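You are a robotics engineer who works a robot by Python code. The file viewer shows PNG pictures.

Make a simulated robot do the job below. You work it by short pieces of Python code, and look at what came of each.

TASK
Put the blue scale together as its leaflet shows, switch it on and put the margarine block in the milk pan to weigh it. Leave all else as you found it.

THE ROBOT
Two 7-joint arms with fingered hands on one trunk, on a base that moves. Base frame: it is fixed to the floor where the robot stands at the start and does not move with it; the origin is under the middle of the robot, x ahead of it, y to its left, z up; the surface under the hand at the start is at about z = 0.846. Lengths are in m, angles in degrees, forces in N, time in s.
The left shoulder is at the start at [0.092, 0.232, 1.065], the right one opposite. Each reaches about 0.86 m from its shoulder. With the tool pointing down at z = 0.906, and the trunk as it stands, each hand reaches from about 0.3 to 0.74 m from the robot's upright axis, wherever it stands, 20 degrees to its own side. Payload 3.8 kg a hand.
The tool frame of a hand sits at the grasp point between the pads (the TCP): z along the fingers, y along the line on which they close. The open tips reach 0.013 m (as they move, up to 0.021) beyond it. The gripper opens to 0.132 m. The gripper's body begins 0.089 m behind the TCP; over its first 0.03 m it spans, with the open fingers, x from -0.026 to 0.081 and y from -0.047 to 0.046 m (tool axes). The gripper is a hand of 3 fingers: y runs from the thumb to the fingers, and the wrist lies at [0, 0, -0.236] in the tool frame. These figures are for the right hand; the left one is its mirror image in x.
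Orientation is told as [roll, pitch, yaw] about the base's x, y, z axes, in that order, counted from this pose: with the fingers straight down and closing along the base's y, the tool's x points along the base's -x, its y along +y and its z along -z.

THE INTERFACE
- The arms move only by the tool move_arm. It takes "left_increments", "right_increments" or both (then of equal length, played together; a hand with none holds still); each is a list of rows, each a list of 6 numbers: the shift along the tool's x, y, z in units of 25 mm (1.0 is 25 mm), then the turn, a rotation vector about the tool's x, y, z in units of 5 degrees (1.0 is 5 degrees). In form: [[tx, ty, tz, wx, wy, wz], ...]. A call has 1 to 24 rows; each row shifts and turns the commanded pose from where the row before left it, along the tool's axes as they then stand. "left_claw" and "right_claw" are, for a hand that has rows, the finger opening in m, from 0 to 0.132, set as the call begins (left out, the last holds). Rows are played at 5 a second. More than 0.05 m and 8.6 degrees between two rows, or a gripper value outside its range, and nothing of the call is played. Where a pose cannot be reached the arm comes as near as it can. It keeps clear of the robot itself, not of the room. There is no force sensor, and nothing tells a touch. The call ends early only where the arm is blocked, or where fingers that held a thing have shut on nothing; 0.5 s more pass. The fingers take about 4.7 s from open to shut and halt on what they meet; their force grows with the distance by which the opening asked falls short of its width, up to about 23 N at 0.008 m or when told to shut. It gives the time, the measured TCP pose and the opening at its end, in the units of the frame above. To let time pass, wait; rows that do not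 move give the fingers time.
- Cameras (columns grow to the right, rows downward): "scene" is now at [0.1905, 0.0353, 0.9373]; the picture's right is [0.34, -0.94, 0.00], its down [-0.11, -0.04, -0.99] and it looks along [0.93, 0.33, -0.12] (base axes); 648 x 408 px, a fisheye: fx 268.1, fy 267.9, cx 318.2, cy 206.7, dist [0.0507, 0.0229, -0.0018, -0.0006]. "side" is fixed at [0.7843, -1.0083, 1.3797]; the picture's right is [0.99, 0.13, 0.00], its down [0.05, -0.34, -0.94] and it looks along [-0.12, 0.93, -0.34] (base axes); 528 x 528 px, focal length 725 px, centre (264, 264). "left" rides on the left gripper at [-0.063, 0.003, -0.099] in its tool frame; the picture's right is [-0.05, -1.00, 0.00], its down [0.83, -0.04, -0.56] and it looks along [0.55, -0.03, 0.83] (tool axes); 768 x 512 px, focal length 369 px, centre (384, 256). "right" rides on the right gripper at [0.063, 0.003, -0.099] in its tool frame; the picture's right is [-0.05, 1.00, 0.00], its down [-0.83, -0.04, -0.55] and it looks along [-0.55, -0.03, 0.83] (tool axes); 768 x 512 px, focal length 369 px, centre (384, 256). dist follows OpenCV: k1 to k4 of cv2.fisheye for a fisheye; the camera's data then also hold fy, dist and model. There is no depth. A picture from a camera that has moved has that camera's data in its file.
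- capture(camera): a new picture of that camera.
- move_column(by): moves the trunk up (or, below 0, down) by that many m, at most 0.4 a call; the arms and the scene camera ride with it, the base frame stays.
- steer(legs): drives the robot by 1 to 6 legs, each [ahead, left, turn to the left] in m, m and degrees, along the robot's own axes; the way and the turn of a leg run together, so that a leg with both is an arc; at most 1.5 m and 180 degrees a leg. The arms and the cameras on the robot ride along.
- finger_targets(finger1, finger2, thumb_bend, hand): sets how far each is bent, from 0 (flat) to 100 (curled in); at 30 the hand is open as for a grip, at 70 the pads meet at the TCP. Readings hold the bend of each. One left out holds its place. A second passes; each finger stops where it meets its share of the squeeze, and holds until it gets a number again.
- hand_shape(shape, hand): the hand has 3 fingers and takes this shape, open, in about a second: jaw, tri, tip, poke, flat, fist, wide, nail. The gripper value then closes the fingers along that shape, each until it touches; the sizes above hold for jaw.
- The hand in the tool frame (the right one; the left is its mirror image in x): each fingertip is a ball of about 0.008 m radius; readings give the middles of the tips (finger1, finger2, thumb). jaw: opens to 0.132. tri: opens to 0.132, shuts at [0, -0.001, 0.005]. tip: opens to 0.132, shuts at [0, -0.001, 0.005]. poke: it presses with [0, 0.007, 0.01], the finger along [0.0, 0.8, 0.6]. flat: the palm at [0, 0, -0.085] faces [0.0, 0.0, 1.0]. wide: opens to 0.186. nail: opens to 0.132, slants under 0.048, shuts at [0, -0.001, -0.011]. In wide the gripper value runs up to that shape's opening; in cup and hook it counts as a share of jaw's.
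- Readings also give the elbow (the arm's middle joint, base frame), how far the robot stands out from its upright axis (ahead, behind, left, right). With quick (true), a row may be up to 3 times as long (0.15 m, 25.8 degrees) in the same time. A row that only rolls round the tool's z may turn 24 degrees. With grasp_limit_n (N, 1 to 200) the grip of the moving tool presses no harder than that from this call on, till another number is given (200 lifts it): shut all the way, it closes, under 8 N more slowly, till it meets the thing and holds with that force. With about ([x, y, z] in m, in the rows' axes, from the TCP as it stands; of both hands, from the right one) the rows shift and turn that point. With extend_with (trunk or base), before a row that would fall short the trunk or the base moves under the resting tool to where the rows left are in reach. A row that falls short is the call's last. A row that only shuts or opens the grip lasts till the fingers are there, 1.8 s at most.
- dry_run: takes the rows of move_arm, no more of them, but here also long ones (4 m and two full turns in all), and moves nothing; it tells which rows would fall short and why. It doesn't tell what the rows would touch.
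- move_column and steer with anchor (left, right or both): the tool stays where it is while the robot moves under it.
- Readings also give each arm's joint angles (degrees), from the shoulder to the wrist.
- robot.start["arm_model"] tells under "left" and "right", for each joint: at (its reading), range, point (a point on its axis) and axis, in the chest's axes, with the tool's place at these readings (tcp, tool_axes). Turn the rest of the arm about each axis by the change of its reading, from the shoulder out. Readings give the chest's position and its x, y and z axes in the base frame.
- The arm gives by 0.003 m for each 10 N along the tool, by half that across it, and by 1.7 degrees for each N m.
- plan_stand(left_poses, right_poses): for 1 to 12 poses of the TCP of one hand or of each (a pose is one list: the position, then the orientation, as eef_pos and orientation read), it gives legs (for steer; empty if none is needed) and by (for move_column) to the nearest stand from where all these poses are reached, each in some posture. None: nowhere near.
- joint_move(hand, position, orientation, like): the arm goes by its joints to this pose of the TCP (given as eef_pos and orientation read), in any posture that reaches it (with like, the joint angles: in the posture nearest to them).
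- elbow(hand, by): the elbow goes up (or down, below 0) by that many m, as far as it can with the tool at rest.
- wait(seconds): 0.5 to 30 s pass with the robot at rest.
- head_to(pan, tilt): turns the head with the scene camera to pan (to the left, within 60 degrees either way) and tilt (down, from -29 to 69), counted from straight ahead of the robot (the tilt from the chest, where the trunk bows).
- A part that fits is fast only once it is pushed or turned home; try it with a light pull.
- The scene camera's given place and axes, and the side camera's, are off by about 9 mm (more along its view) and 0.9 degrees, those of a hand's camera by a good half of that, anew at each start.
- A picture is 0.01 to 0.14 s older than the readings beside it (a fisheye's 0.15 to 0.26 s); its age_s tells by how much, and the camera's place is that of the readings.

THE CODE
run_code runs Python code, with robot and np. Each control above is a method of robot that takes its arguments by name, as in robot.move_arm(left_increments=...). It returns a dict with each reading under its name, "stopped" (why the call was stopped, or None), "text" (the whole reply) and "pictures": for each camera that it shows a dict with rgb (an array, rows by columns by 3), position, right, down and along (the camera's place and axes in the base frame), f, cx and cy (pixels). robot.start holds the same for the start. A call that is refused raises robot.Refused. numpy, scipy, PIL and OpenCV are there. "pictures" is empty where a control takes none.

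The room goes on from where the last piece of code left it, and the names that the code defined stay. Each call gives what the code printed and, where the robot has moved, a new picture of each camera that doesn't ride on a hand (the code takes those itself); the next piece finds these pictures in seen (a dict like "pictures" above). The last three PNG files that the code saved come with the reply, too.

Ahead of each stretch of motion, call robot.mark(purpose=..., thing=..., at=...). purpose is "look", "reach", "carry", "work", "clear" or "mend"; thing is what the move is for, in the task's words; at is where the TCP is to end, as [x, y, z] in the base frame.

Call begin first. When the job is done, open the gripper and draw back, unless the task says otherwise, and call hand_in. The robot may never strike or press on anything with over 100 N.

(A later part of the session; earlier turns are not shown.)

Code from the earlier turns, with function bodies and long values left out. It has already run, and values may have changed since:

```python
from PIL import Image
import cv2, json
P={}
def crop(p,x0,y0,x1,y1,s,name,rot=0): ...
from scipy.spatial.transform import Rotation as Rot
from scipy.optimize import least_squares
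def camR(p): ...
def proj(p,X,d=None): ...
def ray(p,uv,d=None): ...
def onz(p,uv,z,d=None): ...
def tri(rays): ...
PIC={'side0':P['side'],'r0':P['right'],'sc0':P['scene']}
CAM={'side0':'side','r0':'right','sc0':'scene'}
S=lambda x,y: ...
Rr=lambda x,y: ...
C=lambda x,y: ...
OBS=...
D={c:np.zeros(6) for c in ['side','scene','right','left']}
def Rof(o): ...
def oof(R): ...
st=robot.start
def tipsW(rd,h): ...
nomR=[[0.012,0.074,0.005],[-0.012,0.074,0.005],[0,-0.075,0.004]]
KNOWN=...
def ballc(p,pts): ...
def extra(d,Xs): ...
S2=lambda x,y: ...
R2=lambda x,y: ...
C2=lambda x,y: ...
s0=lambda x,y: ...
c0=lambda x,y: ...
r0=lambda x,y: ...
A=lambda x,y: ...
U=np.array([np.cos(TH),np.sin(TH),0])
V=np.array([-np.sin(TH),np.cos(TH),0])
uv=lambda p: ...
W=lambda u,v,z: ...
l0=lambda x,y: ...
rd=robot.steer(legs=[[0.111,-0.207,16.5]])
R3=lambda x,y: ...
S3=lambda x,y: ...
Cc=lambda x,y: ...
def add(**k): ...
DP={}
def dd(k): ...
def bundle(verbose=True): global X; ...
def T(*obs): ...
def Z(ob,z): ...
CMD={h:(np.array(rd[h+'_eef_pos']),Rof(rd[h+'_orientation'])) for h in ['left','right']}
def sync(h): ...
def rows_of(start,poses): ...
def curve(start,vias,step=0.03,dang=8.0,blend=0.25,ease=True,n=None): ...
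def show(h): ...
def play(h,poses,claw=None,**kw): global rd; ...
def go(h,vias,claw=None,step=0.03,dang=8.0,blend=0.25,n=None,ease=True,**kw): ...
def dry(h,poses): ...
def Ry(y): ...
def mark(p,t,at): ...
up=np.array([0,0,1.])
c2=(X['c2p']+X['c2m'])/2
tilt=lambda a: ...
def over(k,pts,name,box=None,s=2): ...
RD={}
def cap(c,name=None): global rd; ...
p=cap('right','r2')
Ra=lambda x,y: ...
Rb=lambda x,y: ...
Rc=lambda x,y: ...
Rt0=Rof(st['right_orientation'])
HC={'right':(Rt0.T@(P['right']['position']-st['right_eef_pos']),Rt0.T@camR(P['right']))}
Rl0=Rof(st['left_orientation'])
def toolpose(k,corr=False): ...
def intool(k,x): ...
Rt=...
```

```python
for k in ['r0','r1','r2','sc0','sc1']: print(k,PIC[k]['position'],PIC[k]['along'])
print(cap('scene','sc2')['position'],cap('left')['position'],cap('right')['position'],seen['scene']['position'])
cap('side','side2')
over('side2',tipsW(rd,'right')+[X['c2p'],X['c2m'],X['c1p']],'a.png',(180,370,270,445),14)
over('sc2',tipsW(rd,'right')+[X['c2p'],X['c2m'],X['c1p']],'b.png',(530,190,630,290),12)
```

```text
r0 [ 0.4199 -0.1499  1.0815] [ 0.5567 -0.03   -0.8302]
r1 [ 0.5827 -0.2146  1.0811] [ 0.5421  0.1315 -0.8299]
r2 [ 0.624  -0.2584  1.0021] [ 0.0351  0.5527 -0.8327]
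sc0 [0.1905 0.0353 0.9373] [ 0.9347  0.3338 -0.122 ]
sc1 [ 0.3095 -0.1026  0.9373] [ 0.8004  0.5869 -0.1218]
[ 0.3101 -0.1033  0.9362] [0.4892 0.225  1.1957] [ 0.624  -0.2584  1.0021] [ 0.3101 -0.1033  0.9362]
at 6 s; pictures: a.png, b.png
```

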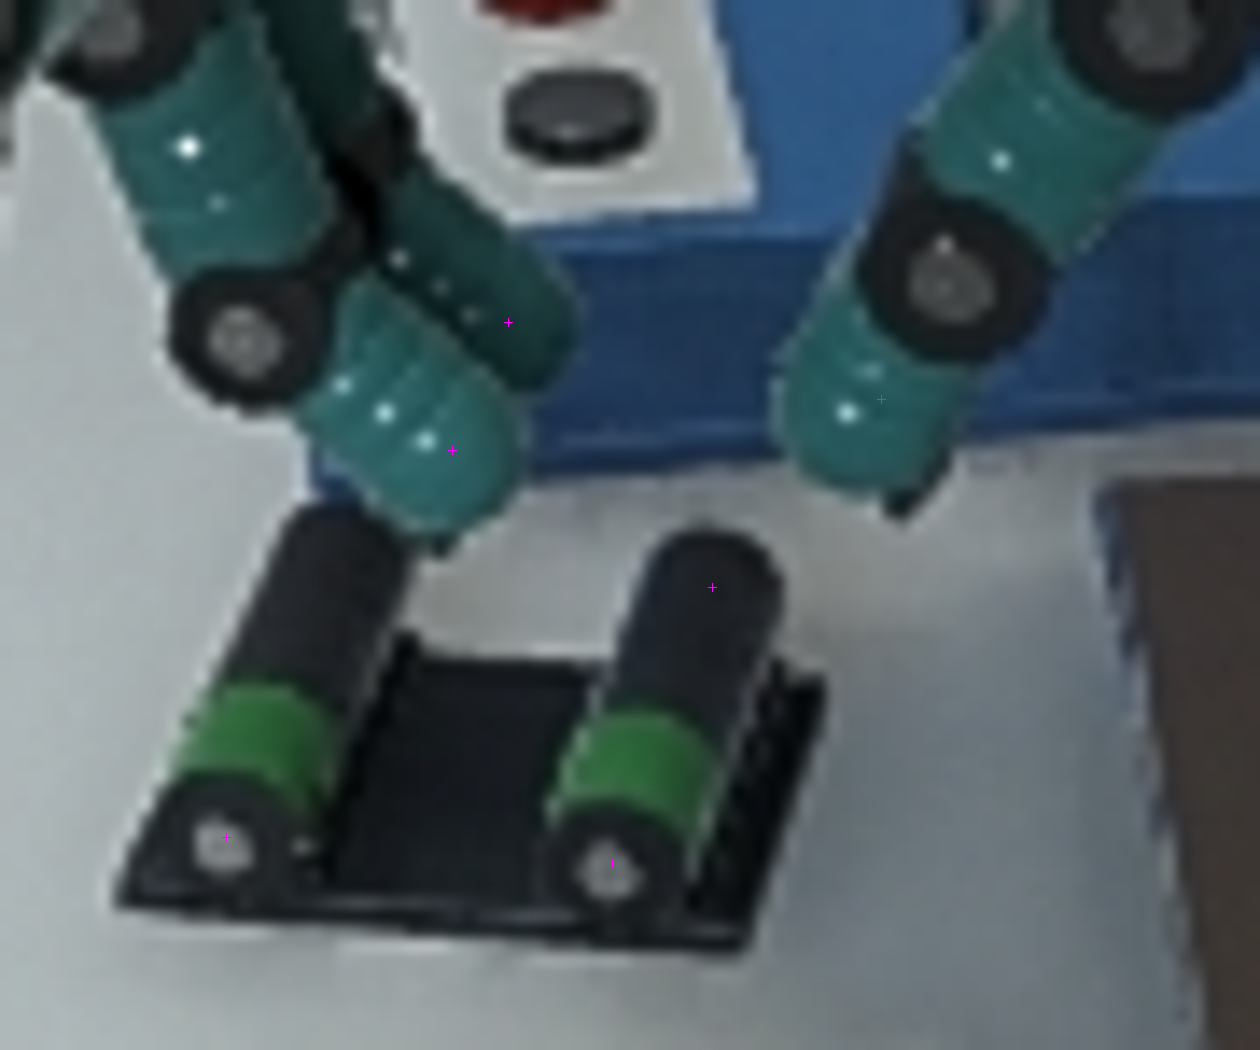

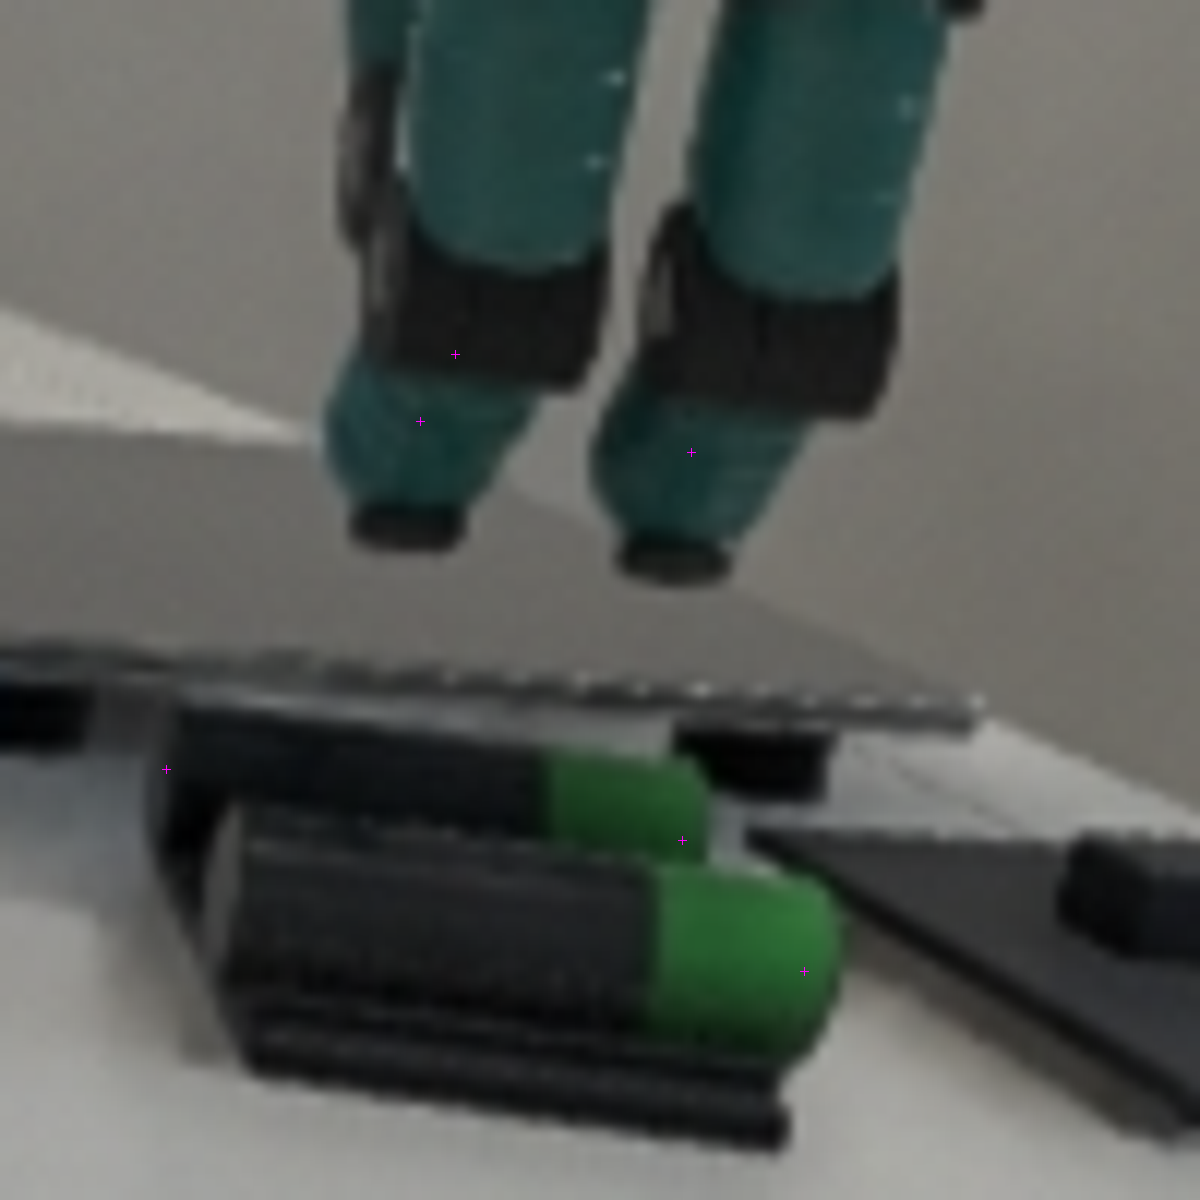

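```python
HC['right']=(np.array([0.063,0.003,-0.099]),HC['right'][1]); HC['left']=(np.array([-0.063,0.003,-0.099]),HC['left'][1])
t0,Q0=toolpose('r0'); tr=[t0+Q0@np.array(t) for t in nomR]; print(t0)
t0,Q0=toolpose('l0'); tl=[t0+Q0@(np.array(t)*[-1,1,1]) for t in nomR]; print(t0)
order=[tr[0],tr[1],tr[2],tl[0],tl[1],tr[0],tr[1],tr[2],tl[0],tl[1],tl[2],tr[0],tr[1],tr[2]]
KNOWN=[(k,w,u_,s) for (k,_,u_,s),w in zip(KNOWN,order)]
t2,Q2=toolpose('r2'); tp2=[t2+Q2@np.array(t) for t in [[0.012,0.0180,0.005],[-0.012,0.0180,0.005],[0,-0.0197,0.0038]]]
KNOWN+=[('side2',tp2[0],(180+442/14,370+455/14),0.6),('side2',tp2[1],(180+500/14,370+322/14),0.6),('side2',tp2[2],(180+863/14,370+410/14),0.6)]
for e,w in zip([[Ra(660,458),Ra(570,490),Ra(515,555),Ra(495,640),Ra(520,730),Ra(570,780)],[Ra(580,938),Ra(525,995),Ra(503,1075),Ra(525,1160),Ra(570,1210)],[Rc(310,1017),Rc(385,1045),Rc(425,1095),Rc(438,1145),Rc(425,1205)]],tp2):
    KNOWN.append(('r2',w,tuple(ballc(PIC['r2'],[q for _,q in e])[0]),1.5))
bundle()
print(np.array(extra(D,X))[:40])
print(toolpose('r2')[0],toolpose('r2',True)[0])
for n in ['c2p','c2m']: print(n,intool('r2',X[n])*1000)
```

```text
[ 0.4831 -0.1529  0.9826]
[0.3919 0.2965 1.0967]
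side [ 3.1418 -2.7878 -2.1518] [ 0.2046 -0.0935  0.6522]
scene [-0.9894 -3.1544 -2.3967] [-0.8437  0.2825 -0.962 ]
right [ 2.491   5.0628 -0.6241] [ 0.256  -0.3415 -0.0552]
left [-0. -0. -0.] [ 0.  0. -0.]
r0 [ 0.3358 -0.0169 -0.6374] [ 0.0414  0.0306 -0.068 ]
r1 [ 0.5511 -0.0506 -0.8842] [-0.0003  0.0474 -0.0095]
r2 [-0.4425 -0.1127  2.015 ] [-0.0211 -0.1015  0.0555]
sc0 [ 0.1626 -0.189   0.0293] [ 0.0251 -0.0013  0.0249]
sc1 [ 1.1948  0.0199 -0.1399] [-0.0258  0.1175  0.0615]
red [ 0.5961 -0.0861  0.8832] [('side0', 0.4), ('r0', 0.7), ('sc0', 0.4), ('r1', 0.6), ('sc1', 0.1), ('r2', 0.3)]
tare [ 0.6048 -0.1153  0.8832] [('side0', 0.1), ('r0', 0.5), ('sc0', 0.1), ('r1', 0.4), ('sc1', 0.5), ('r2', 0.1)]
sFR [ 0.5828 -0.1459  0.8798] [('side0', 0.5), ('r0', 1.0), ('sc0', 0.4), ('r1', 1.0), ('sc1', 0.1)]
sBR [ 0.7585 -0.0932  0.8798] [('side0', 0.3), ('r0', 0.4), ('r1', 0.3)]
sFL [ 0.5416 -0.008   0.8793] [('side0', 0.3), ('sc0', 0.1), ('sc1', 0.6)]
sBL [0.7175 0.0438 0.8796] [('side0', 0.2), ('sc0', 0.2), ('sc1', 0.2)]
pFR [ 0.6462 -0.1043  0.8947] [('side0', 0.2), ('r0', 0.5), ('sc0', 0.2), ('r1', 0.5), ('sc1', 0.3), ('r2', 0.6)]
pBR [ 0.732  -0.0786  0.8947] [('side0', 0.4), ('r0', 0.5), ('sc0', 0.6), ('r1', 0.2), ('sc1', 0.7)]
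pFL [ 0.6176 -0.008   0.8946] [('side0', 0.3), ('sc0', 0.2), ('r1', 0.2), ('sc1', 0.5), ('r2', 0.1)]
pBL [0.704  0.0173 0.8945] [('side0', 0.5), ('sc0', 0.2)]
bFL [ 0.6382 -0.0266  0.8797] [('side0', 0.4), ('r0', 0.5), ('r2', 0.3)]
bBL [ 0.6967 -0.0094  0.8797] [('side0', 0.8), ('r0', 0.2), ('r2', 0.4)]
bBR [ 0.7121 -0.0599  0.8798] [('side0', 0.1), ('r0', 0.1), ('r1', 0.2), ('r2', 0.2)]
bFR [ 0.6533 -0.0777  0.8797] [('side0', 0.3), ('r0', 0.2), ('r1', 0.4), ('r2', 0.2)]
cFL [ 0.5938 -0.2536  0.8567] [('side0', 0.5), ('r0', 0.6), ('r1', 0.2), ('r2', 0.2)]
cBL [ 0.6607 -0.2372  0.8568] [('side0', 0.4), ('r0', 0.6), ('r1', 0.3), ('r2', 0.2)]
cBR [ 0.6752 -0.2959  0.8566] [('side0', 0.3), ('r0', 0.3), ('r1', 0.1)]
cFR [ 0.6081 -0.3121  0.8567] [('side0', 0.1), ('r0', 0.2), ('sc0', 0.3), ('r1', 0.1)]
plFL [ 0.6632 -0.1525  0.8659] [('side0', 0.3), ('r0', 0.3), ('r1', 0.3)]
plBL [ 0.7936 -0.1224  0.8658] [('side0', 0.5), ('r0', 0.7), ('r1', 0.8)]
plBR [ 0.8213 -0.241   0.866 ] [('side0', 0.1), ('r0', 0.3), ('r1', 0.2)]
plFR [ 0.6913 -0.2714  0.866 ] [('side0', 0.6), ('r0', 0.4), ('r1', 0.5)]
plus1 [ 0.6735 -0.0825  0.8805] [('side0', 0.4), ('r0', 0.4), ('r1', 0.1), ('r2', 0.4)]
plus2 [ 0.698  -0.0752  0.8804] [('side0', 0.3), ('r0', 0.2), ('r1', 0.3), ('r2', 0.3)]
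min1 [ 0.6524 -0.0113  0.8802] [('side0', 0.2), ('r0', 0.1), ('r2', 0.2)]
min2 [ 0.6769 -0.0043  0.8803] [('side0', 0.4), ('r0', 0.1), ('r2', 0.2)]
c1p [ 0.5902 -0.218   0.8625] [('side0', 0.0), ('r0', 0.4), ('r1', 0.6), ('r2', 0.3)]
c1m [ 0.5908 -0.1701  0.863 ] [('side0', 0.5), ('r0', 0.5), ('r1', 0.4)]
c2p [ 0.6266 -0.2187  0.8626] [('side0', 0.1), ('r0', 0.3), ('r1', 0.5), ('r2', 0.3)]
c2m [ 0.6276 -0.1707  0.8628] [('side0', 0.2), ('r0', 0.1), ('r1', 0.5), ('r2', 0.4)]
[ 0.1516  0.1281  1.395   0.4307  0.3356 -0.1458  0.5246  0.1282 -0.1153 -0.1046 -0.2193 -0.6638 -0.7771 -0.4731  0.0414  0.0837 -0.5861  0.415  -1.0136
  0.1481 -0.5072  0.949   1.5007  0.5842 -0.8267  0.4463  1.1661 -0.2031 -0.4206 -0.1588 -0.9252  0.0925  0.1668 -0.789  -0.0284 -0.7848 -1.1025  0.0736
 -0.5827  0.4068]
[ 0.6276 -0.1957  0.9029] [ 0.6283 -0.1947  0.9012]
c2p [23.9419  1.1556 38.6293]
c2m [-24.0578   0.9247  38.3827]
at 6 s; pictures: none, as the robot has not moved
```

```python
tt,Rt=toolpose('r2',True)
def ontoolx(ob,x,tp=None):
    t,v=ray(PIC[ob[0]],ob[1],dd(ob[0])); a,B=tp or (tt,Rt); t=B.T@(t-a);v=B.T@v; return (t+v*(x-t[0])/v[0])*1000
S4=lambda x,y:('side2',(180+x/14,370+y/14))
print('f1 joint',ontoolx(S4(245,340),0.022),'tip',ontoolx(S4(442,455),0.012),'nail',ontoolx(S4(437,555),0.016))
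print('th joint',ontoolx(S4(950,282),0.011),'tip',ontoolx(S4(863,410),0.0),'nail',ontoolx(S4(900,520),0.004))
x,e=T(S4(245,340),('r2',(1011/2,362/2)));print(intool('r2',x)*1000,e)
x,e=T(S4(950,282),('r2',(538/2,470/2)));print(intool('r2',x)*1000,e)
```

```text
f1 joint [ 22.      34.1646 -12.5674] tip [12.     18.6084  4.0221] nail [16.     18.4839 12.1711]
th joint [ 11.     -29.0208 -17.0358] tip [  0.     -18.663    3.4068] nail [  4.     -22.6754  12.3786]
[ 20.8071  34.2686 -11.8169] [0.2, 0.9]
[ 10.7058 -28.902  -16.8002] [0.1, 0.3]
at 6 s; pictures: none, as the robot has not moved
```

```python
def rel(h,d,R=None): 
    p,Q=CMD[h]; return (p+Q@(np.array(d)/1000.),Q if R is None else R)
go('right',[rel('right',[0.5,0.6,31.0])],claw=0.018,step=0.012)
play('right',[CMD['right']],claw=0.0,grasp_limit_n=10)
cap('right','r3');cap('side','side3')
over('r3',[X['c2p'],X['c2m'],X['c1p'],X['red'],X['pFR']],'a.png',(200,80,600,400),3.5)
over('side3',[X['c2p'],X['c2m'],X['c1p']],'b.png',(180,380,270,445),12)
print(toolpose('r3')[0])
```

```text
t 7.4 stopped None | pos [0.6288, -0.196, 0.8702] [0.1, 0.2, 88.9] cmd [ 0.6273 -0.1947  0.8708] [ 0.   0.  88.9] open 0.0177 jaw [65.0, 65.0, 64.0]
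   tips [[0.0121, 0.0163, 0.0055], [-0.0118, 0.016, 0.005], [0.0003, -0.0174, 0.0037]] q [108.8, 65.0, -64.3, 113.2, -83.6, 95.4, 91.2] elbow [0.603, -0.4925, 1.0743]
t 8.5 stopped None | pos [0.6287, -0.196, 0.8707] [0.1, 0.2, 88.9] cmd [ 0.6273 -0.1947  0.8708] [ 0.   0.  88.9] open 0.0091 jaw [68.0, 68.0, 67.0]
   tips [[0.0122, 0.0124, 0.0047], [-0.0121, 0.0123, 0.0049], [-0.0001, -0.013, 0.0028]] q [108.8, 65.0, -64.3, 113.3, -83.6, 95.4, 91.3] elbow [0.603, -0.4925, 1.0743]
[ 0.6294 -0.1959  0.8713]
at 9 s; pictures: scene, side, a.png, b.png
```

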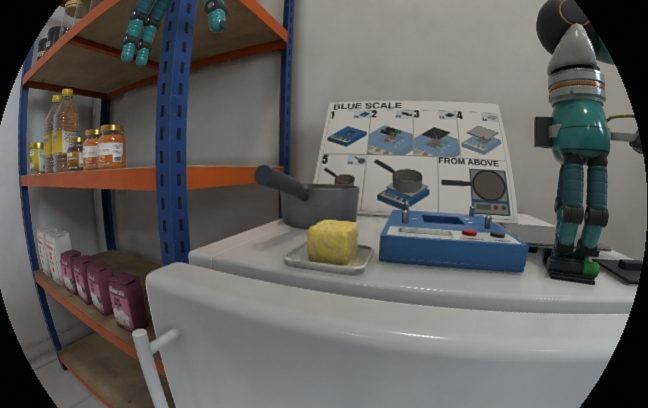

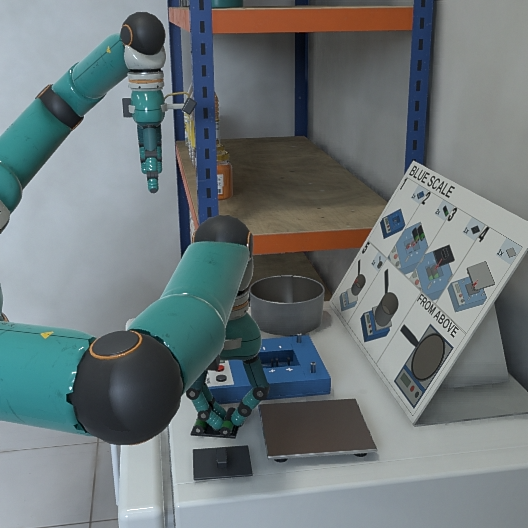

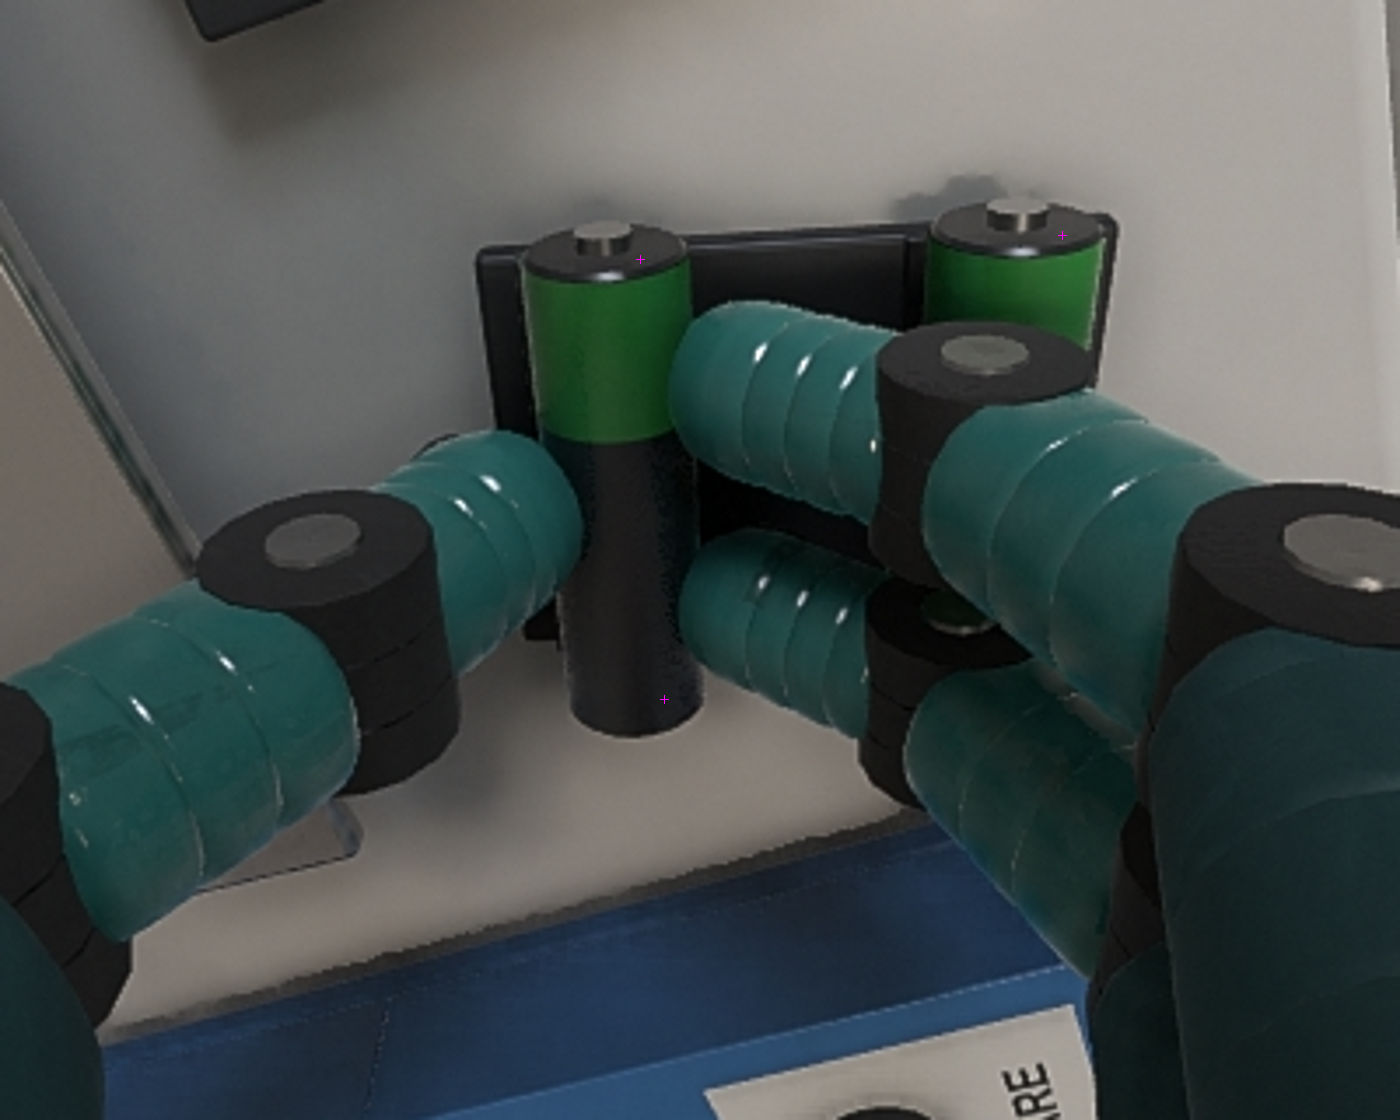

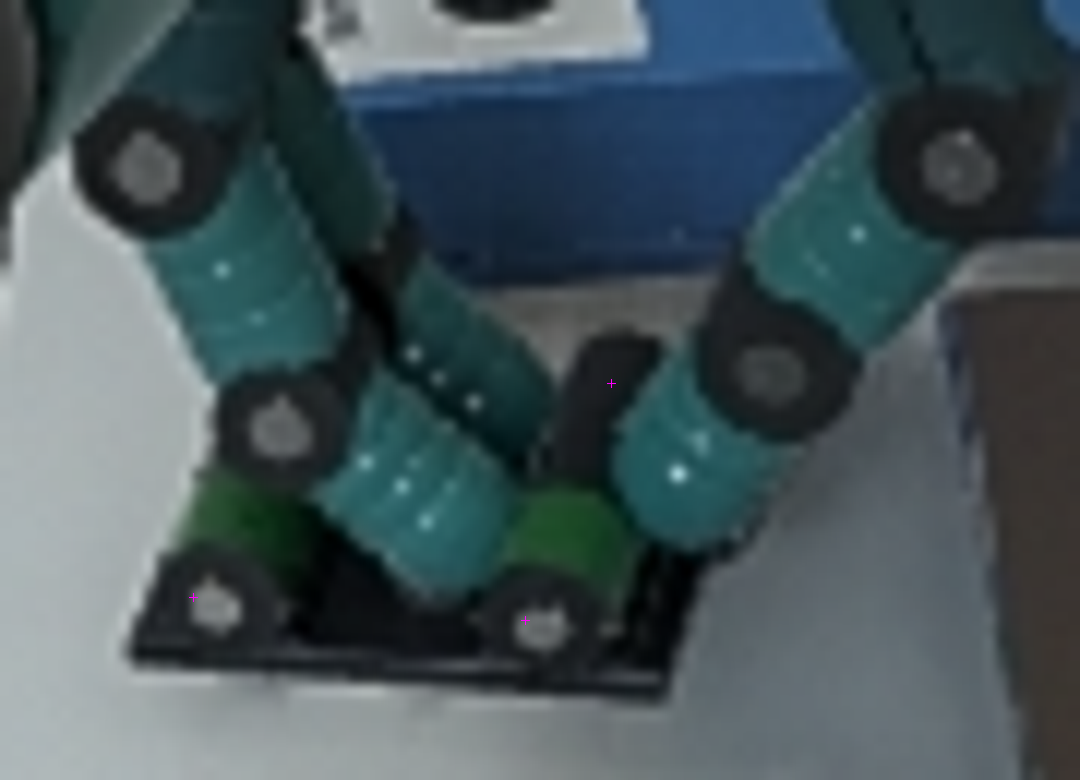

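```python
bc=(np.mean([X[n] for n in ['bFL','bBL','bBR','bFR']],0))
mark('carry','first battery',bc+U*0.0126+up*0.01)
p0,Q=CMD['right']
play('right',[(p0+up*z,Q) for z in [0.003,0.009,0.017,0.024]])
cap('right','r4');cap('side','side4')
over('r4',[X['red'],X['pFR'],X['tare'],X['cBL']],'a.png',(200,80,600,400),3.5)
over('side4',[],'b.png',(180,370,270,445),12)
print(toolpose('r4')[0])
```

```text
t 9.7 stopped None | pos [0.6271, -0.1965, 0.8944] [0.1, 0.2, 88.9] cmd [ 0.6273 -0.1947  0.8948] [ 0.   0.  88.9] open 0.008 jaw [68.0, 68.0, 67.0]
   tips [[0.0121, 0.0119, 0.0059], [-0.0121, 0.0123, 0.0049], [-0.0001, -0.0128, 0.0035]] q [111.1, 65.2, -62.8, 112.4, -81.1, 97.7, 91.2] elbow [0.6008, -0.4921, 1.0896]
[ 0.6273 -0.1956  0.8958]
at 10 s; pictures: scene, side, a.png, b.png
```

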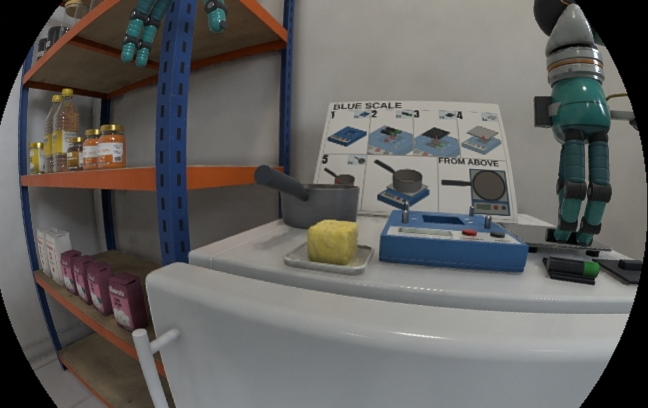

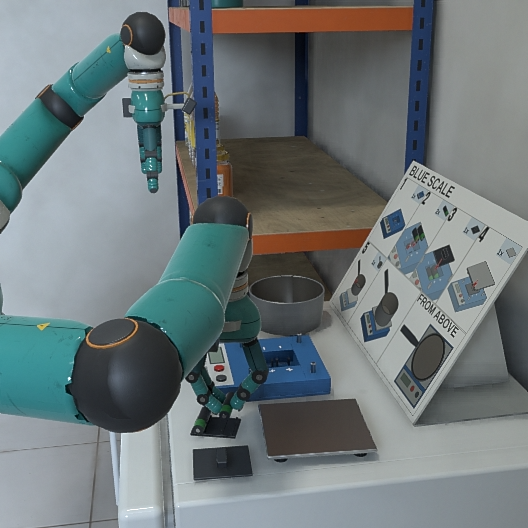

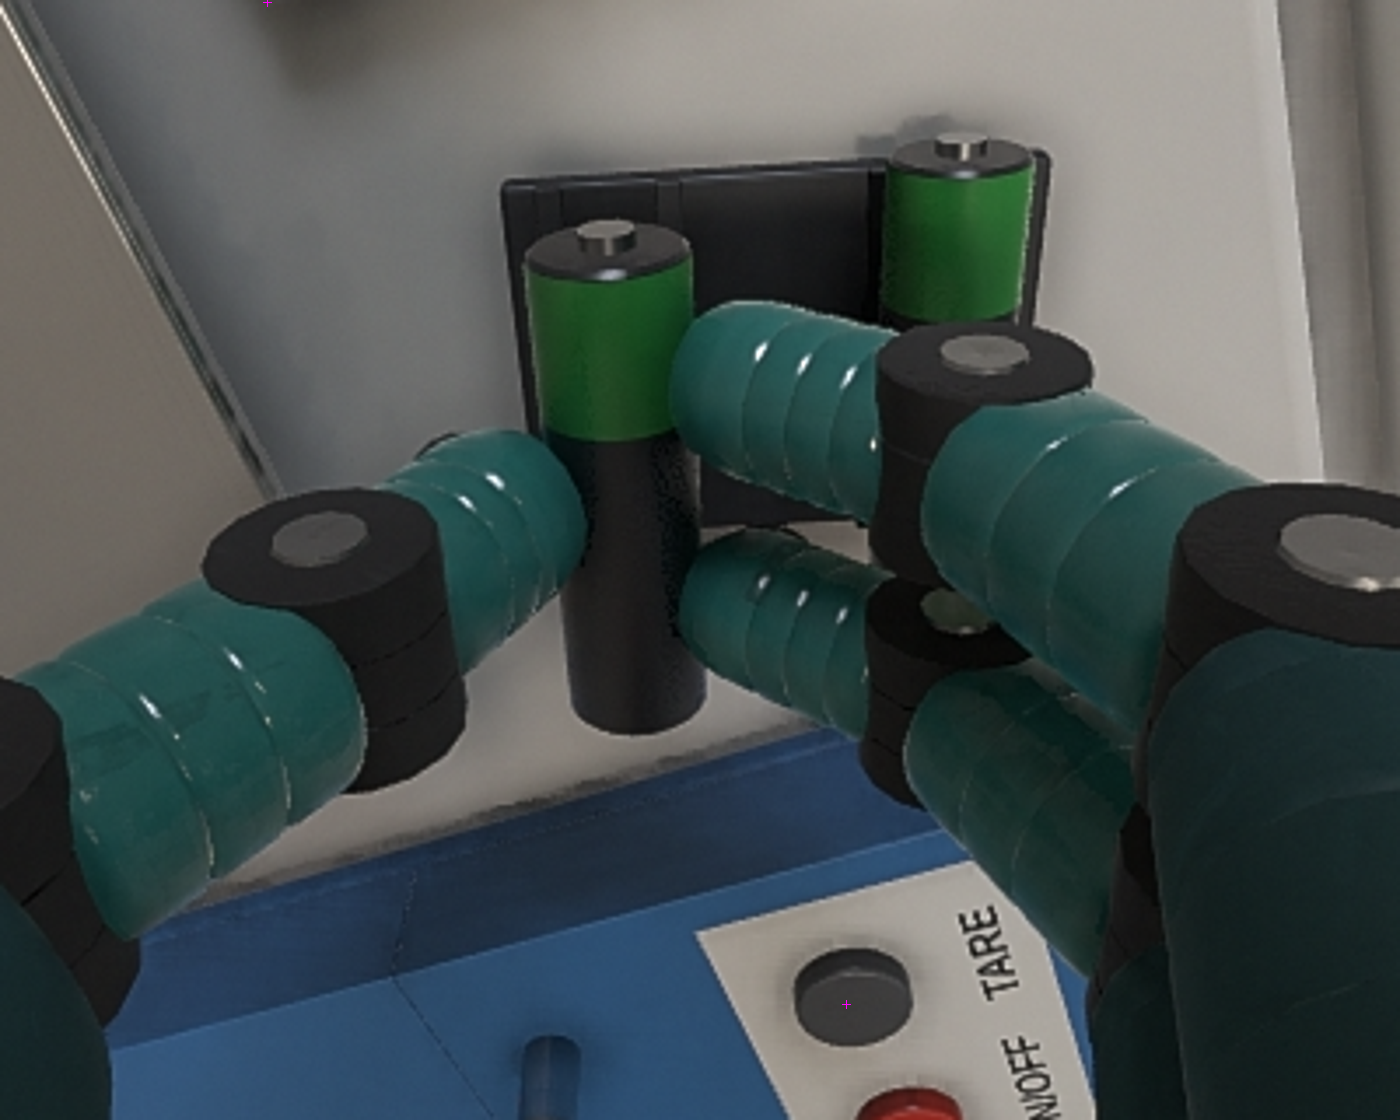

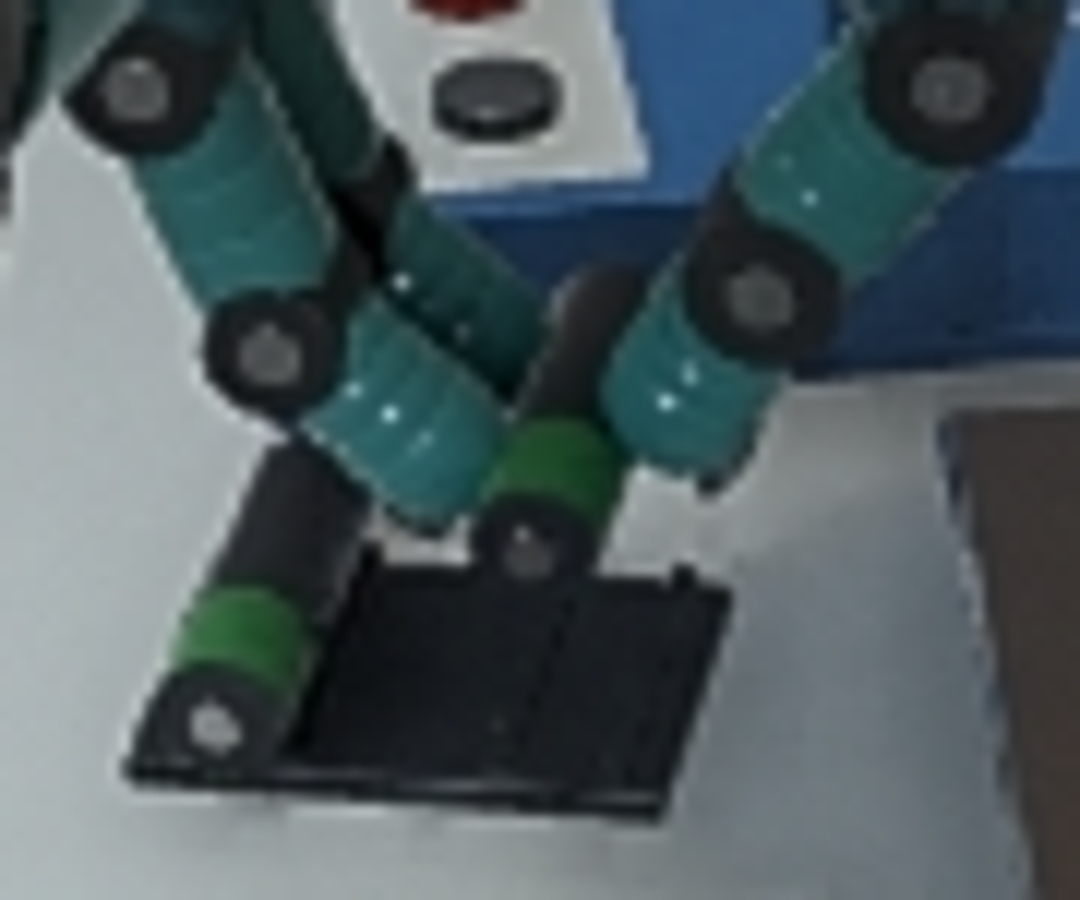

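```python
Ra=lambda x,y:('r4',(200+x/3.5,80+y/3.5))
tp=toolpose('r4')
def width(k,a,b):
    return np.linalg.norm(ray(PIC[k],a[1])[1]-ray(PIC[k],b[1])[1])
for z in [7.5,8.5]:
    o=[]
    for ob in [Ra(608,250),Ra(638,696),Ra(606,230)]:
        t,v=ray(PIC['r4'],ob[1],dd('r4')); t=tp[1].T@(t-tp[0]);v=tp[1].T@v; s=(z/1000-t[2])/v[2]; o.append((t+s*v)*1000)
    print(z,o)
print(ontoolx(('side4',(180+529/12,370+550/12)),0.0255,tp))
cell_t=np.array([0.0005,-0.0003,0.0082])
Q=tilt(9); slotB=bc+U*0.0126
tgt=slotB+up*0.02-Q@cell_t
p0,Q0=CMD['right']
go('right',[(p0+np.array([0.003,0.012,0.034]),Ry(91)),(tgt+np.array([-0.004,-0.012,0.02]),Q),(tgt,Q)],step=0.028)
cap('right','r5');cap('side','side5')
over('r5',[X[n] for n in X if n[0] in 'bm' or n[:2] in('pF','pB') or n[:4]=='plus'],'a.png',(160,0,620,400),3)
over('side5',[],'b.png',(225,310,335,400),10)
print(toolpose('r5')[0],oof(toolpose('r5')[1]))
```

```text
7.5 [array([24.1771, -0.4463,  7.5   ]), array([-23.7525,  -0.6171,   7.5   ]), array([25.9011, -0.4958,  7.5   ])]
8.5 [array([23.8599, -0.4985,  8.5   ]), array([-24.506 ,  -0.6709,   8.5   ]), array([25.5996, -0.5485,  8.5   ])]
[25.5    -1.4799  8.0031]
t 11.9 stopped None | pos [0.6864, -0.0414, 0.9084] [-8.8, 0.1, 106.7] cmd [ 0.6855 -0.0398  0.9078] [ -9.    0.  106.6] open 0.008 jaw [68.0, 68.0, 67.0]
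   tips [[0.0121, 0.0119, 0.0059], [-0.0121, 0.0123, 0.0049], [-0.0001, -0.0128, 0.0035]] q [120.3, 40.3, -68.2, 84.6, -93.2, 95.7, 70.5] elbow [0.6124, -0.344, 1.0955]
[ 0.6835 -0.0416  0.9086] [ -8.6908   0.2429 106.6625]
at 12 s; pictures: scene, side, a.png, b.png
```

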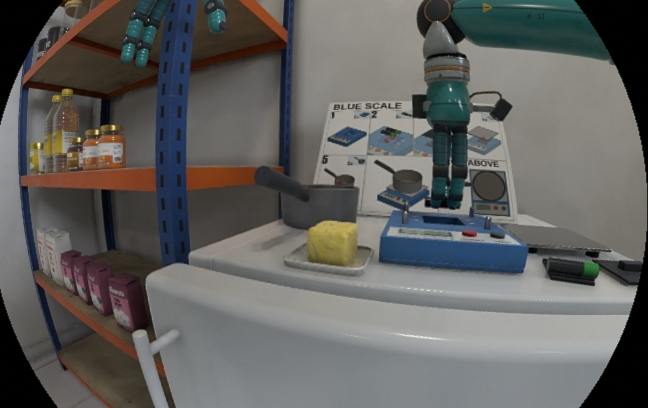

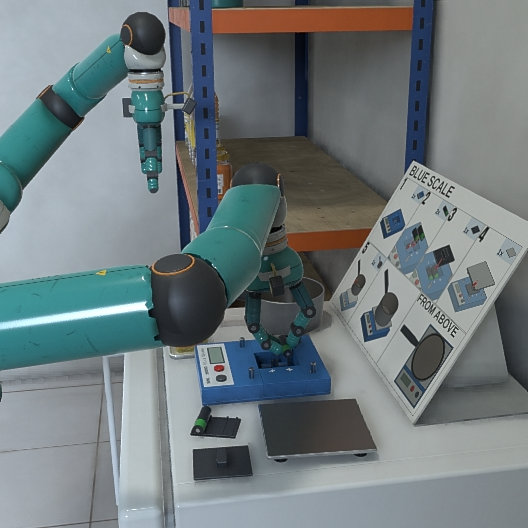

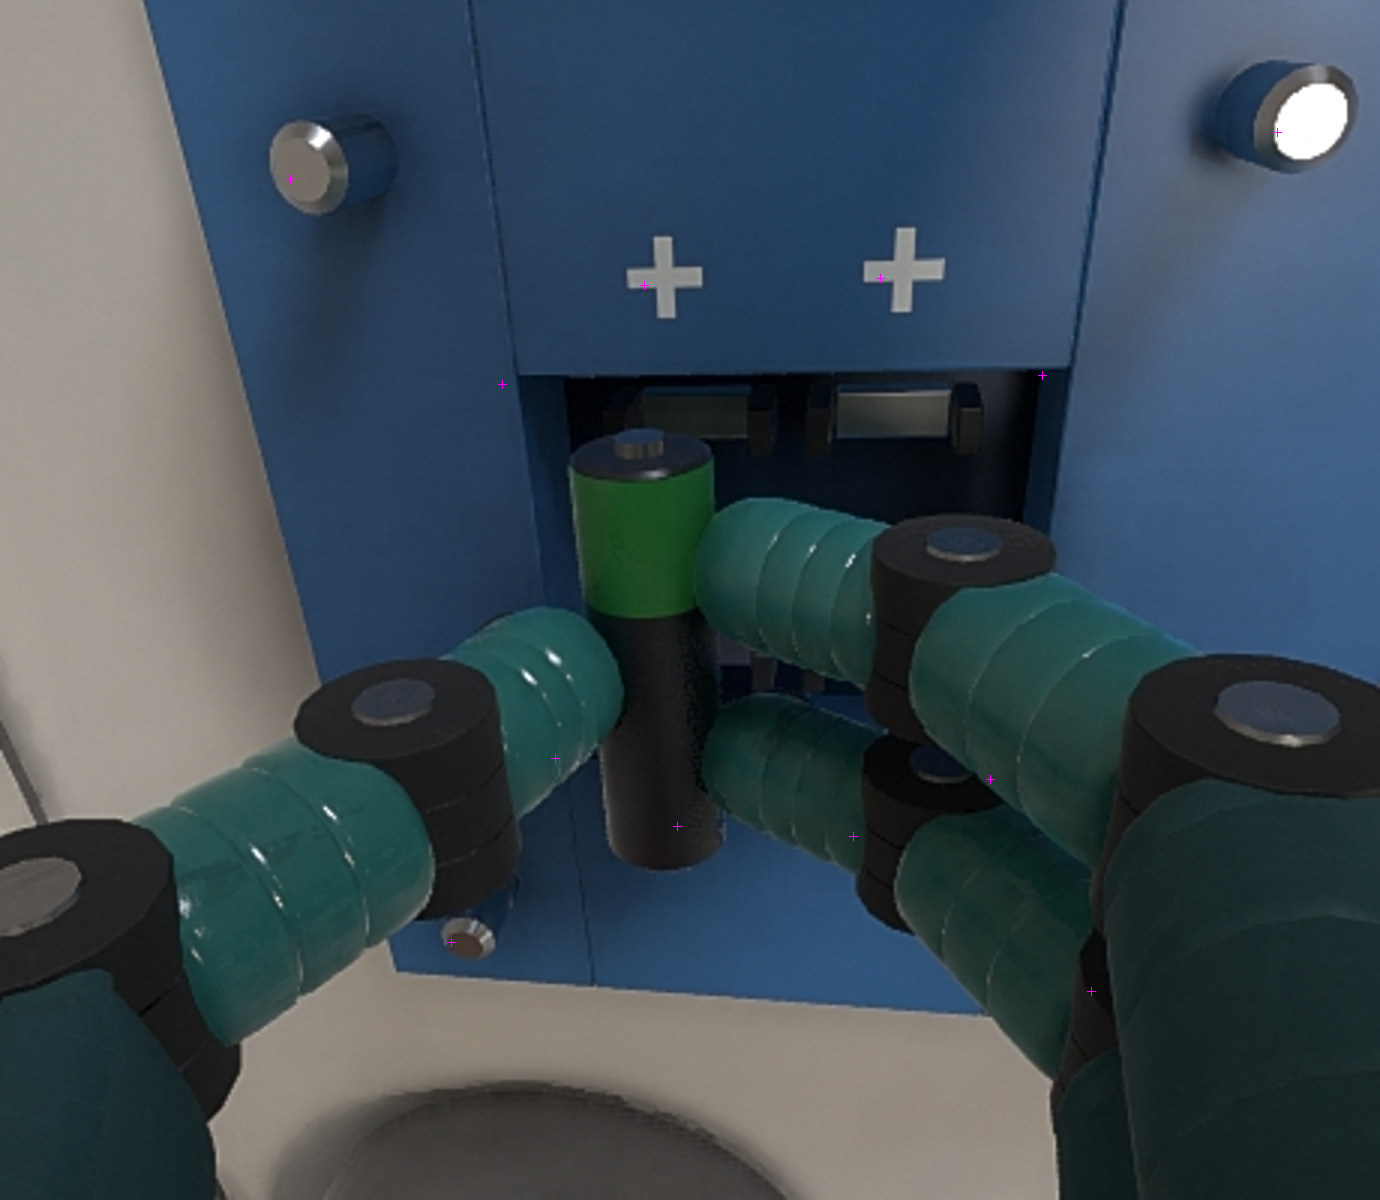

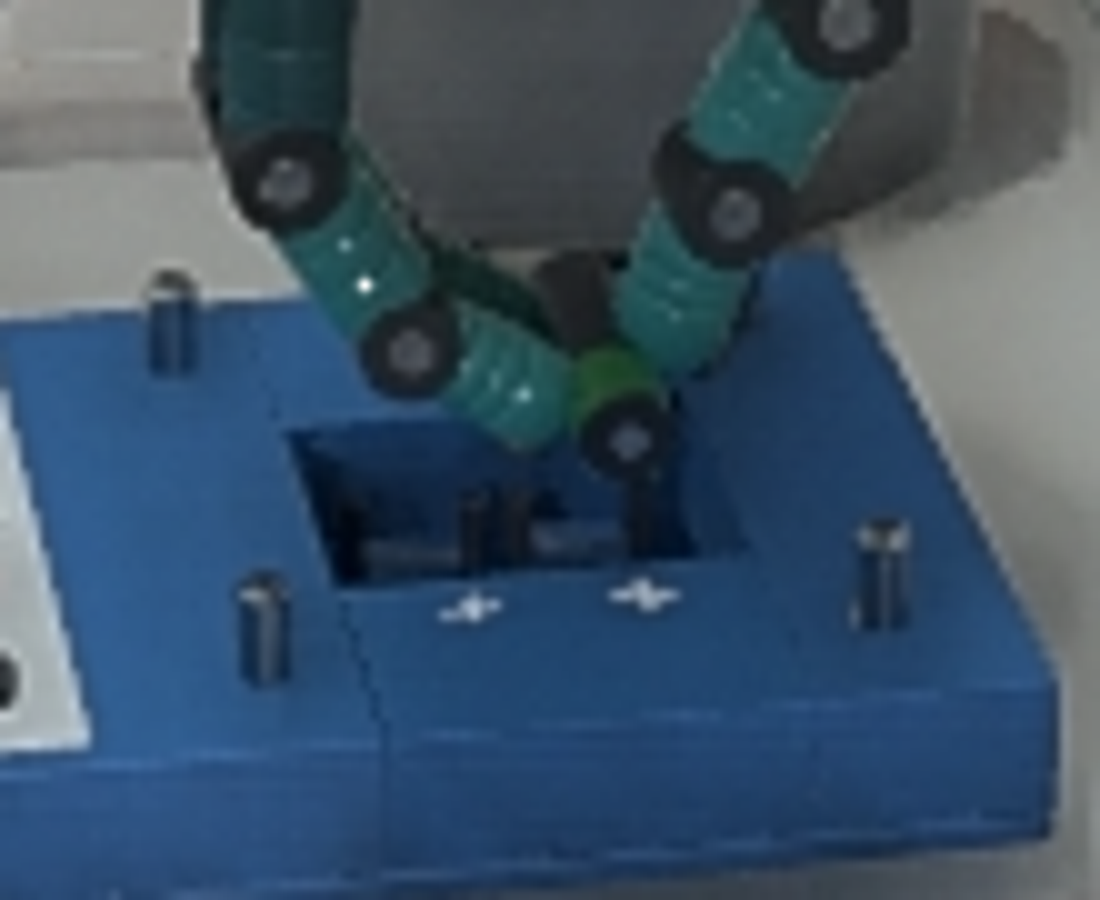

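```python
Ra=lambda x,y:('r5',(160+x/3,y/3))
add(pBR=Ra(301,168),pFR=Ra(1311,121),plus2=Ra(664.5,277),plus1=Ra(904,269.5),bBR=Ra(518,375),bFR=Ra(1071,367),pBL=Ra(465,943),sBL=Ra(396,971))
import inspect
def pnp(obs,sp=0.0015,sr=0.0015):
    k=obs[0][1][0]; Pw=np.array([X[n] if isinstance(n,str) else n for n,_ in obs]); q=np.array([o[1] for _,o in obs])
    f=lambda x:np.concatenate([((proj(PIC[k],Pw,D[CAM[k]]+x)-q)/0.6).ravel(),x/np.array([sp]*3+[sr]*3)])
    s=least_squares(f,np.zeros(6),x_scale=0.01); DP[k]=s.x
    print(k,s.x[:3]*1000,np.degrees(s.x[3:]),np.linalg.norm(proj(PIC[k],Pw,dd(k))-q,axis=1).round(1))
bundle(False)
bc=(np.mean([X[n] for n in ['bFL','bBL','bBR','bFR']],0)); pc=np.mean([X[n] for n in ['pFL','pBL','pBR','pFR']],0);print(bc,pc)
for n in ['plus1','plus2','min1','min2','bFL','bBL','bBR','bFR','pFL','pBL','pBR','pFR','sFL','sBL','sBR','sFR','red','tare']: print(n,uv(X[n]-bc)*1000,[ (k,round(float(np.linalg.norm(proj(PIC[k],X[n],dd(k))-u_)),1)) for k,u_ in OBS[n]])
tp=toolpose('r5',True);print(tp[0],oof(tp[1]))
def cellpts(k,obs,z):
    tp=toolpose(k,True);o=[]
    for ob in obs:
        t,v=ray(PIC[k],ob[1],dd(k)); tt_=tp[1].T@(t-tp[0]);vv=tp[1].T@v; s=(z/1000-tt_[2])/vv[2]; o.append(t+s*v)
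        print('tool',(tt_+s*vv)*1000,'bay',uv(o[-1]-bc)*1000)
    return o
cellpts('r5',[Ra(641,454),Ra(666,836),Ra(639,437)],8.0)
x,e=T(Ra(639,437),('side5',(225+62.8,310+44.0)));print(uv(x-bc)*1000,e)
for q in [(762,420),(820,420),(968,420)]: print(uv(Z(Ra(*q),bc[2]-0.0093)-bc)*1000)
```

```text
side [ 3.5385 -2.3479 -0.6036] [ 0.2199 -0.1325  0.6744]
scene [-0.3509 -3.2139 -2.432 ] [-0.853   0.2341 -0.9917]
right [ 2.4246  4.9164 -0.2195] [ 0.2155 -0.3537 -0.0712]
left [ 0. -0.  0.] [-0. -0.  0.]
r0 [ 0.1572  0.0657 -0.672 ] [ 0.0381  0.0187 -0.0476]
r1 [ 0.4785 -0.2168 -1.3268] [ 0.0112  0.0418 -0.0019]
r2 [-0.1847 -0.1479  1.525 ] [-0.0019 -0.087   0.0561]
r5 [-1.4146 -0.1006  0.9873] [-0.0236 -0.03   -0.031 ]
sc0 [ 0.3822 -0.2607  0.0119] [0.0291 0.0175 0.0281]
sc1 [ 1.3044 -0.0508 -0.187 ] [-0.0218  0.1236  0.0639]
[ 0.6746 -0.0442  0.8802] [ 0.6747 -0.0439  0.8948]
plus1 [-12.5202 -36.8779   0.7651] [('side0', 0.4), ('r0', 0.4), ('r1', 0.1), ('r2', 0.4), ('r5', 0.0)]
plus2 [ 12.8978 -36.7771   0.6821] [('side0', 0.2), ('r0', 0.2), ('r1', 0.2), ('r2', 0.4), ('r5', 0.2)]
min1 [-12.482   37.1572   0.3667] [('side0', 0.2), ('r0', 0.1), ('r2', 0.2)]
min2 [12.879  36.9792  0.4861] [('side0', 0.3), ('r0', 0.1), ('r2', 0.2)]
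bFL [-30.4598  26.625   -0.0555] [('side0', 0.4), ('r0', 0.5), ('r2', 0.3)]
bBL [30.3226 26.4194 -0.0692] [('side0', 0.8), ('r0', 0.2), ('r2', 0.4)]
bBR [ 30.8047 -26.3869   0.0432] [('side0', 0.0), ('r0', 0.2), ('r1', 0.3), ('r2', 0.4), ('r5', 0.3)]
bFR [-30.6675 -26.6575   0.0815] [('side0', 0.2), ('r0', 0.4), ('r1', 0.6), ('r2', 0.2), ('r5', 0.3)]
pFL [-44.7357  50.3503  14.6246] [('side0', 0.4), ('sc0', 0.2), ('r1', 0.3), ('sc1', 0.6), ('r2', 0.1)]
pBL [44.8881 50.1147 14.4501] [('side0', 0.4), ('sc0', 0.3), ('r5', 0.1)]
pBR [ 45.1889 -49.6508  14.6625] [('side0', 0.3), ('r0', 0.6), ('sc0', 0.6), ('r1', 0.4), ('sc1', 0.7), ('r5', 0.2)]
pFR [-44.6787 -49.8137  14.6413] [('side0', 0.2), ('r0', 0.6), ('sc0', 0.1), ('r1', 0.7), ('sc1', 0.3), ('r2', 0.6), ('r5', 0.1)]
sFL [-117.6078   71.917    -0.6012] [('side0', 0.3), ('sc0', 0.2), ('sc1', 0.7)]
sBL [65.4037 71.7145 -0.2069] [('side0', 0.2), ('sc0', 0.3), ('sc1', 0.3), ('r5', 0.0)]
sBR [ 65.8058 -71.2219   0.0121] [('side0', 0.3), ('r0', 0.4), ('r1', 0.2)]
sFR [-117.1318  -71.8196   -0.0746] [('side0', 0.5), ('r0', 1.0), ('sc0', 0.4), ('r1', 1.0), ('sc1', 0.1)]
red [-87.4739 -18.2815   3.2997] [('side0', 0.4), ('r0', 0.7), ('sc0', 0.4), ('r1', 0.6), ('sc1', 0.1), ('r2', 0.2)]
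tare [-87.4522 -48.7553   3.3011] [('side0', 0.1), ('r0', 0.5), ('sc0', 0.2), ('r1', 0.4), ('sc1', 0.4), ('r2', 0.1)]
[ 0.685  -0.0407  0.908 ] [ -8.7341   0.2232 106.6747]
tool [23.9951 -0.5758  8.    ] bay [ 12.7318 -23.6327  20.0999]
tool [-23.9425  -0.8317   8.    ] bay [12.8386 24.3052 19.9521]
tool [25.708  -0.6547  8.    ] bay [ 12.8151 -25.3453  20.1186]
[ 12.7142 -25.213   19.7104] [0.6, 0.1]
[  3.3384 -18.4435  -9.3   ]
[ -3.7545 -18.408   -9.3   ]
[-21.3377 -18.3198  -9.3   ]
at 12 s; pictures: none, as the robot has not moved
```

```python
p0,Q=CMD['right']
go('right',[(p0+V*0.0003-up*0.0177,Q)],step=0.008)
play('right',[CMD['right']],claw=0.017)
cap('right','r6');cap('side','side6')
over('r6',[],'a.png',(160,0,620,400),3)
over('side6',[],'b.png',(225,310,335,400),10)
```

```text
t 13.0 stopped None | pos [0.6853, -0.0411, 0.8898] [-8.8, 0.1, 106.7] cmd [ 0.6854 -0.0395  0.8901] [ -9.    0.  106.6] open 0.008 jaw [68.0, 68.0, 67.0]
   tips [[0.0121, 0.0119, 0.0059], [-0.0121, 0.0123, 0.0049], [-0.0001, -0.0128, 0.0035]] q [118.7, 40.2, -68.9, 85.6, -94.4, 94.3, 71.1] elbow [0.6141, -0.3453, 1.0878]
t 14.2 stopped None | pos [0.6855, -0.0411, 0.8902] [-8.7, 0.1, 106.6] cmd [ 0.6854 -0.0395  0.8901] [ -9.    0.  106.6] open 0.0153 jaw [65.0, 65.0, 65.0]
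   tips [[0.0117, 0.017, 0.0059], [-0.0123, 0.017, 0.0061], [0.0002, -0.0167, 0.0035]] q [118.7, 40.2, -68.9, 85.6, -94.4, 94.3, 71.1] elbow [0.6141, -0.3453, 1.0878]
at 14 s; pictures: scene, side, a.png, b.png
```

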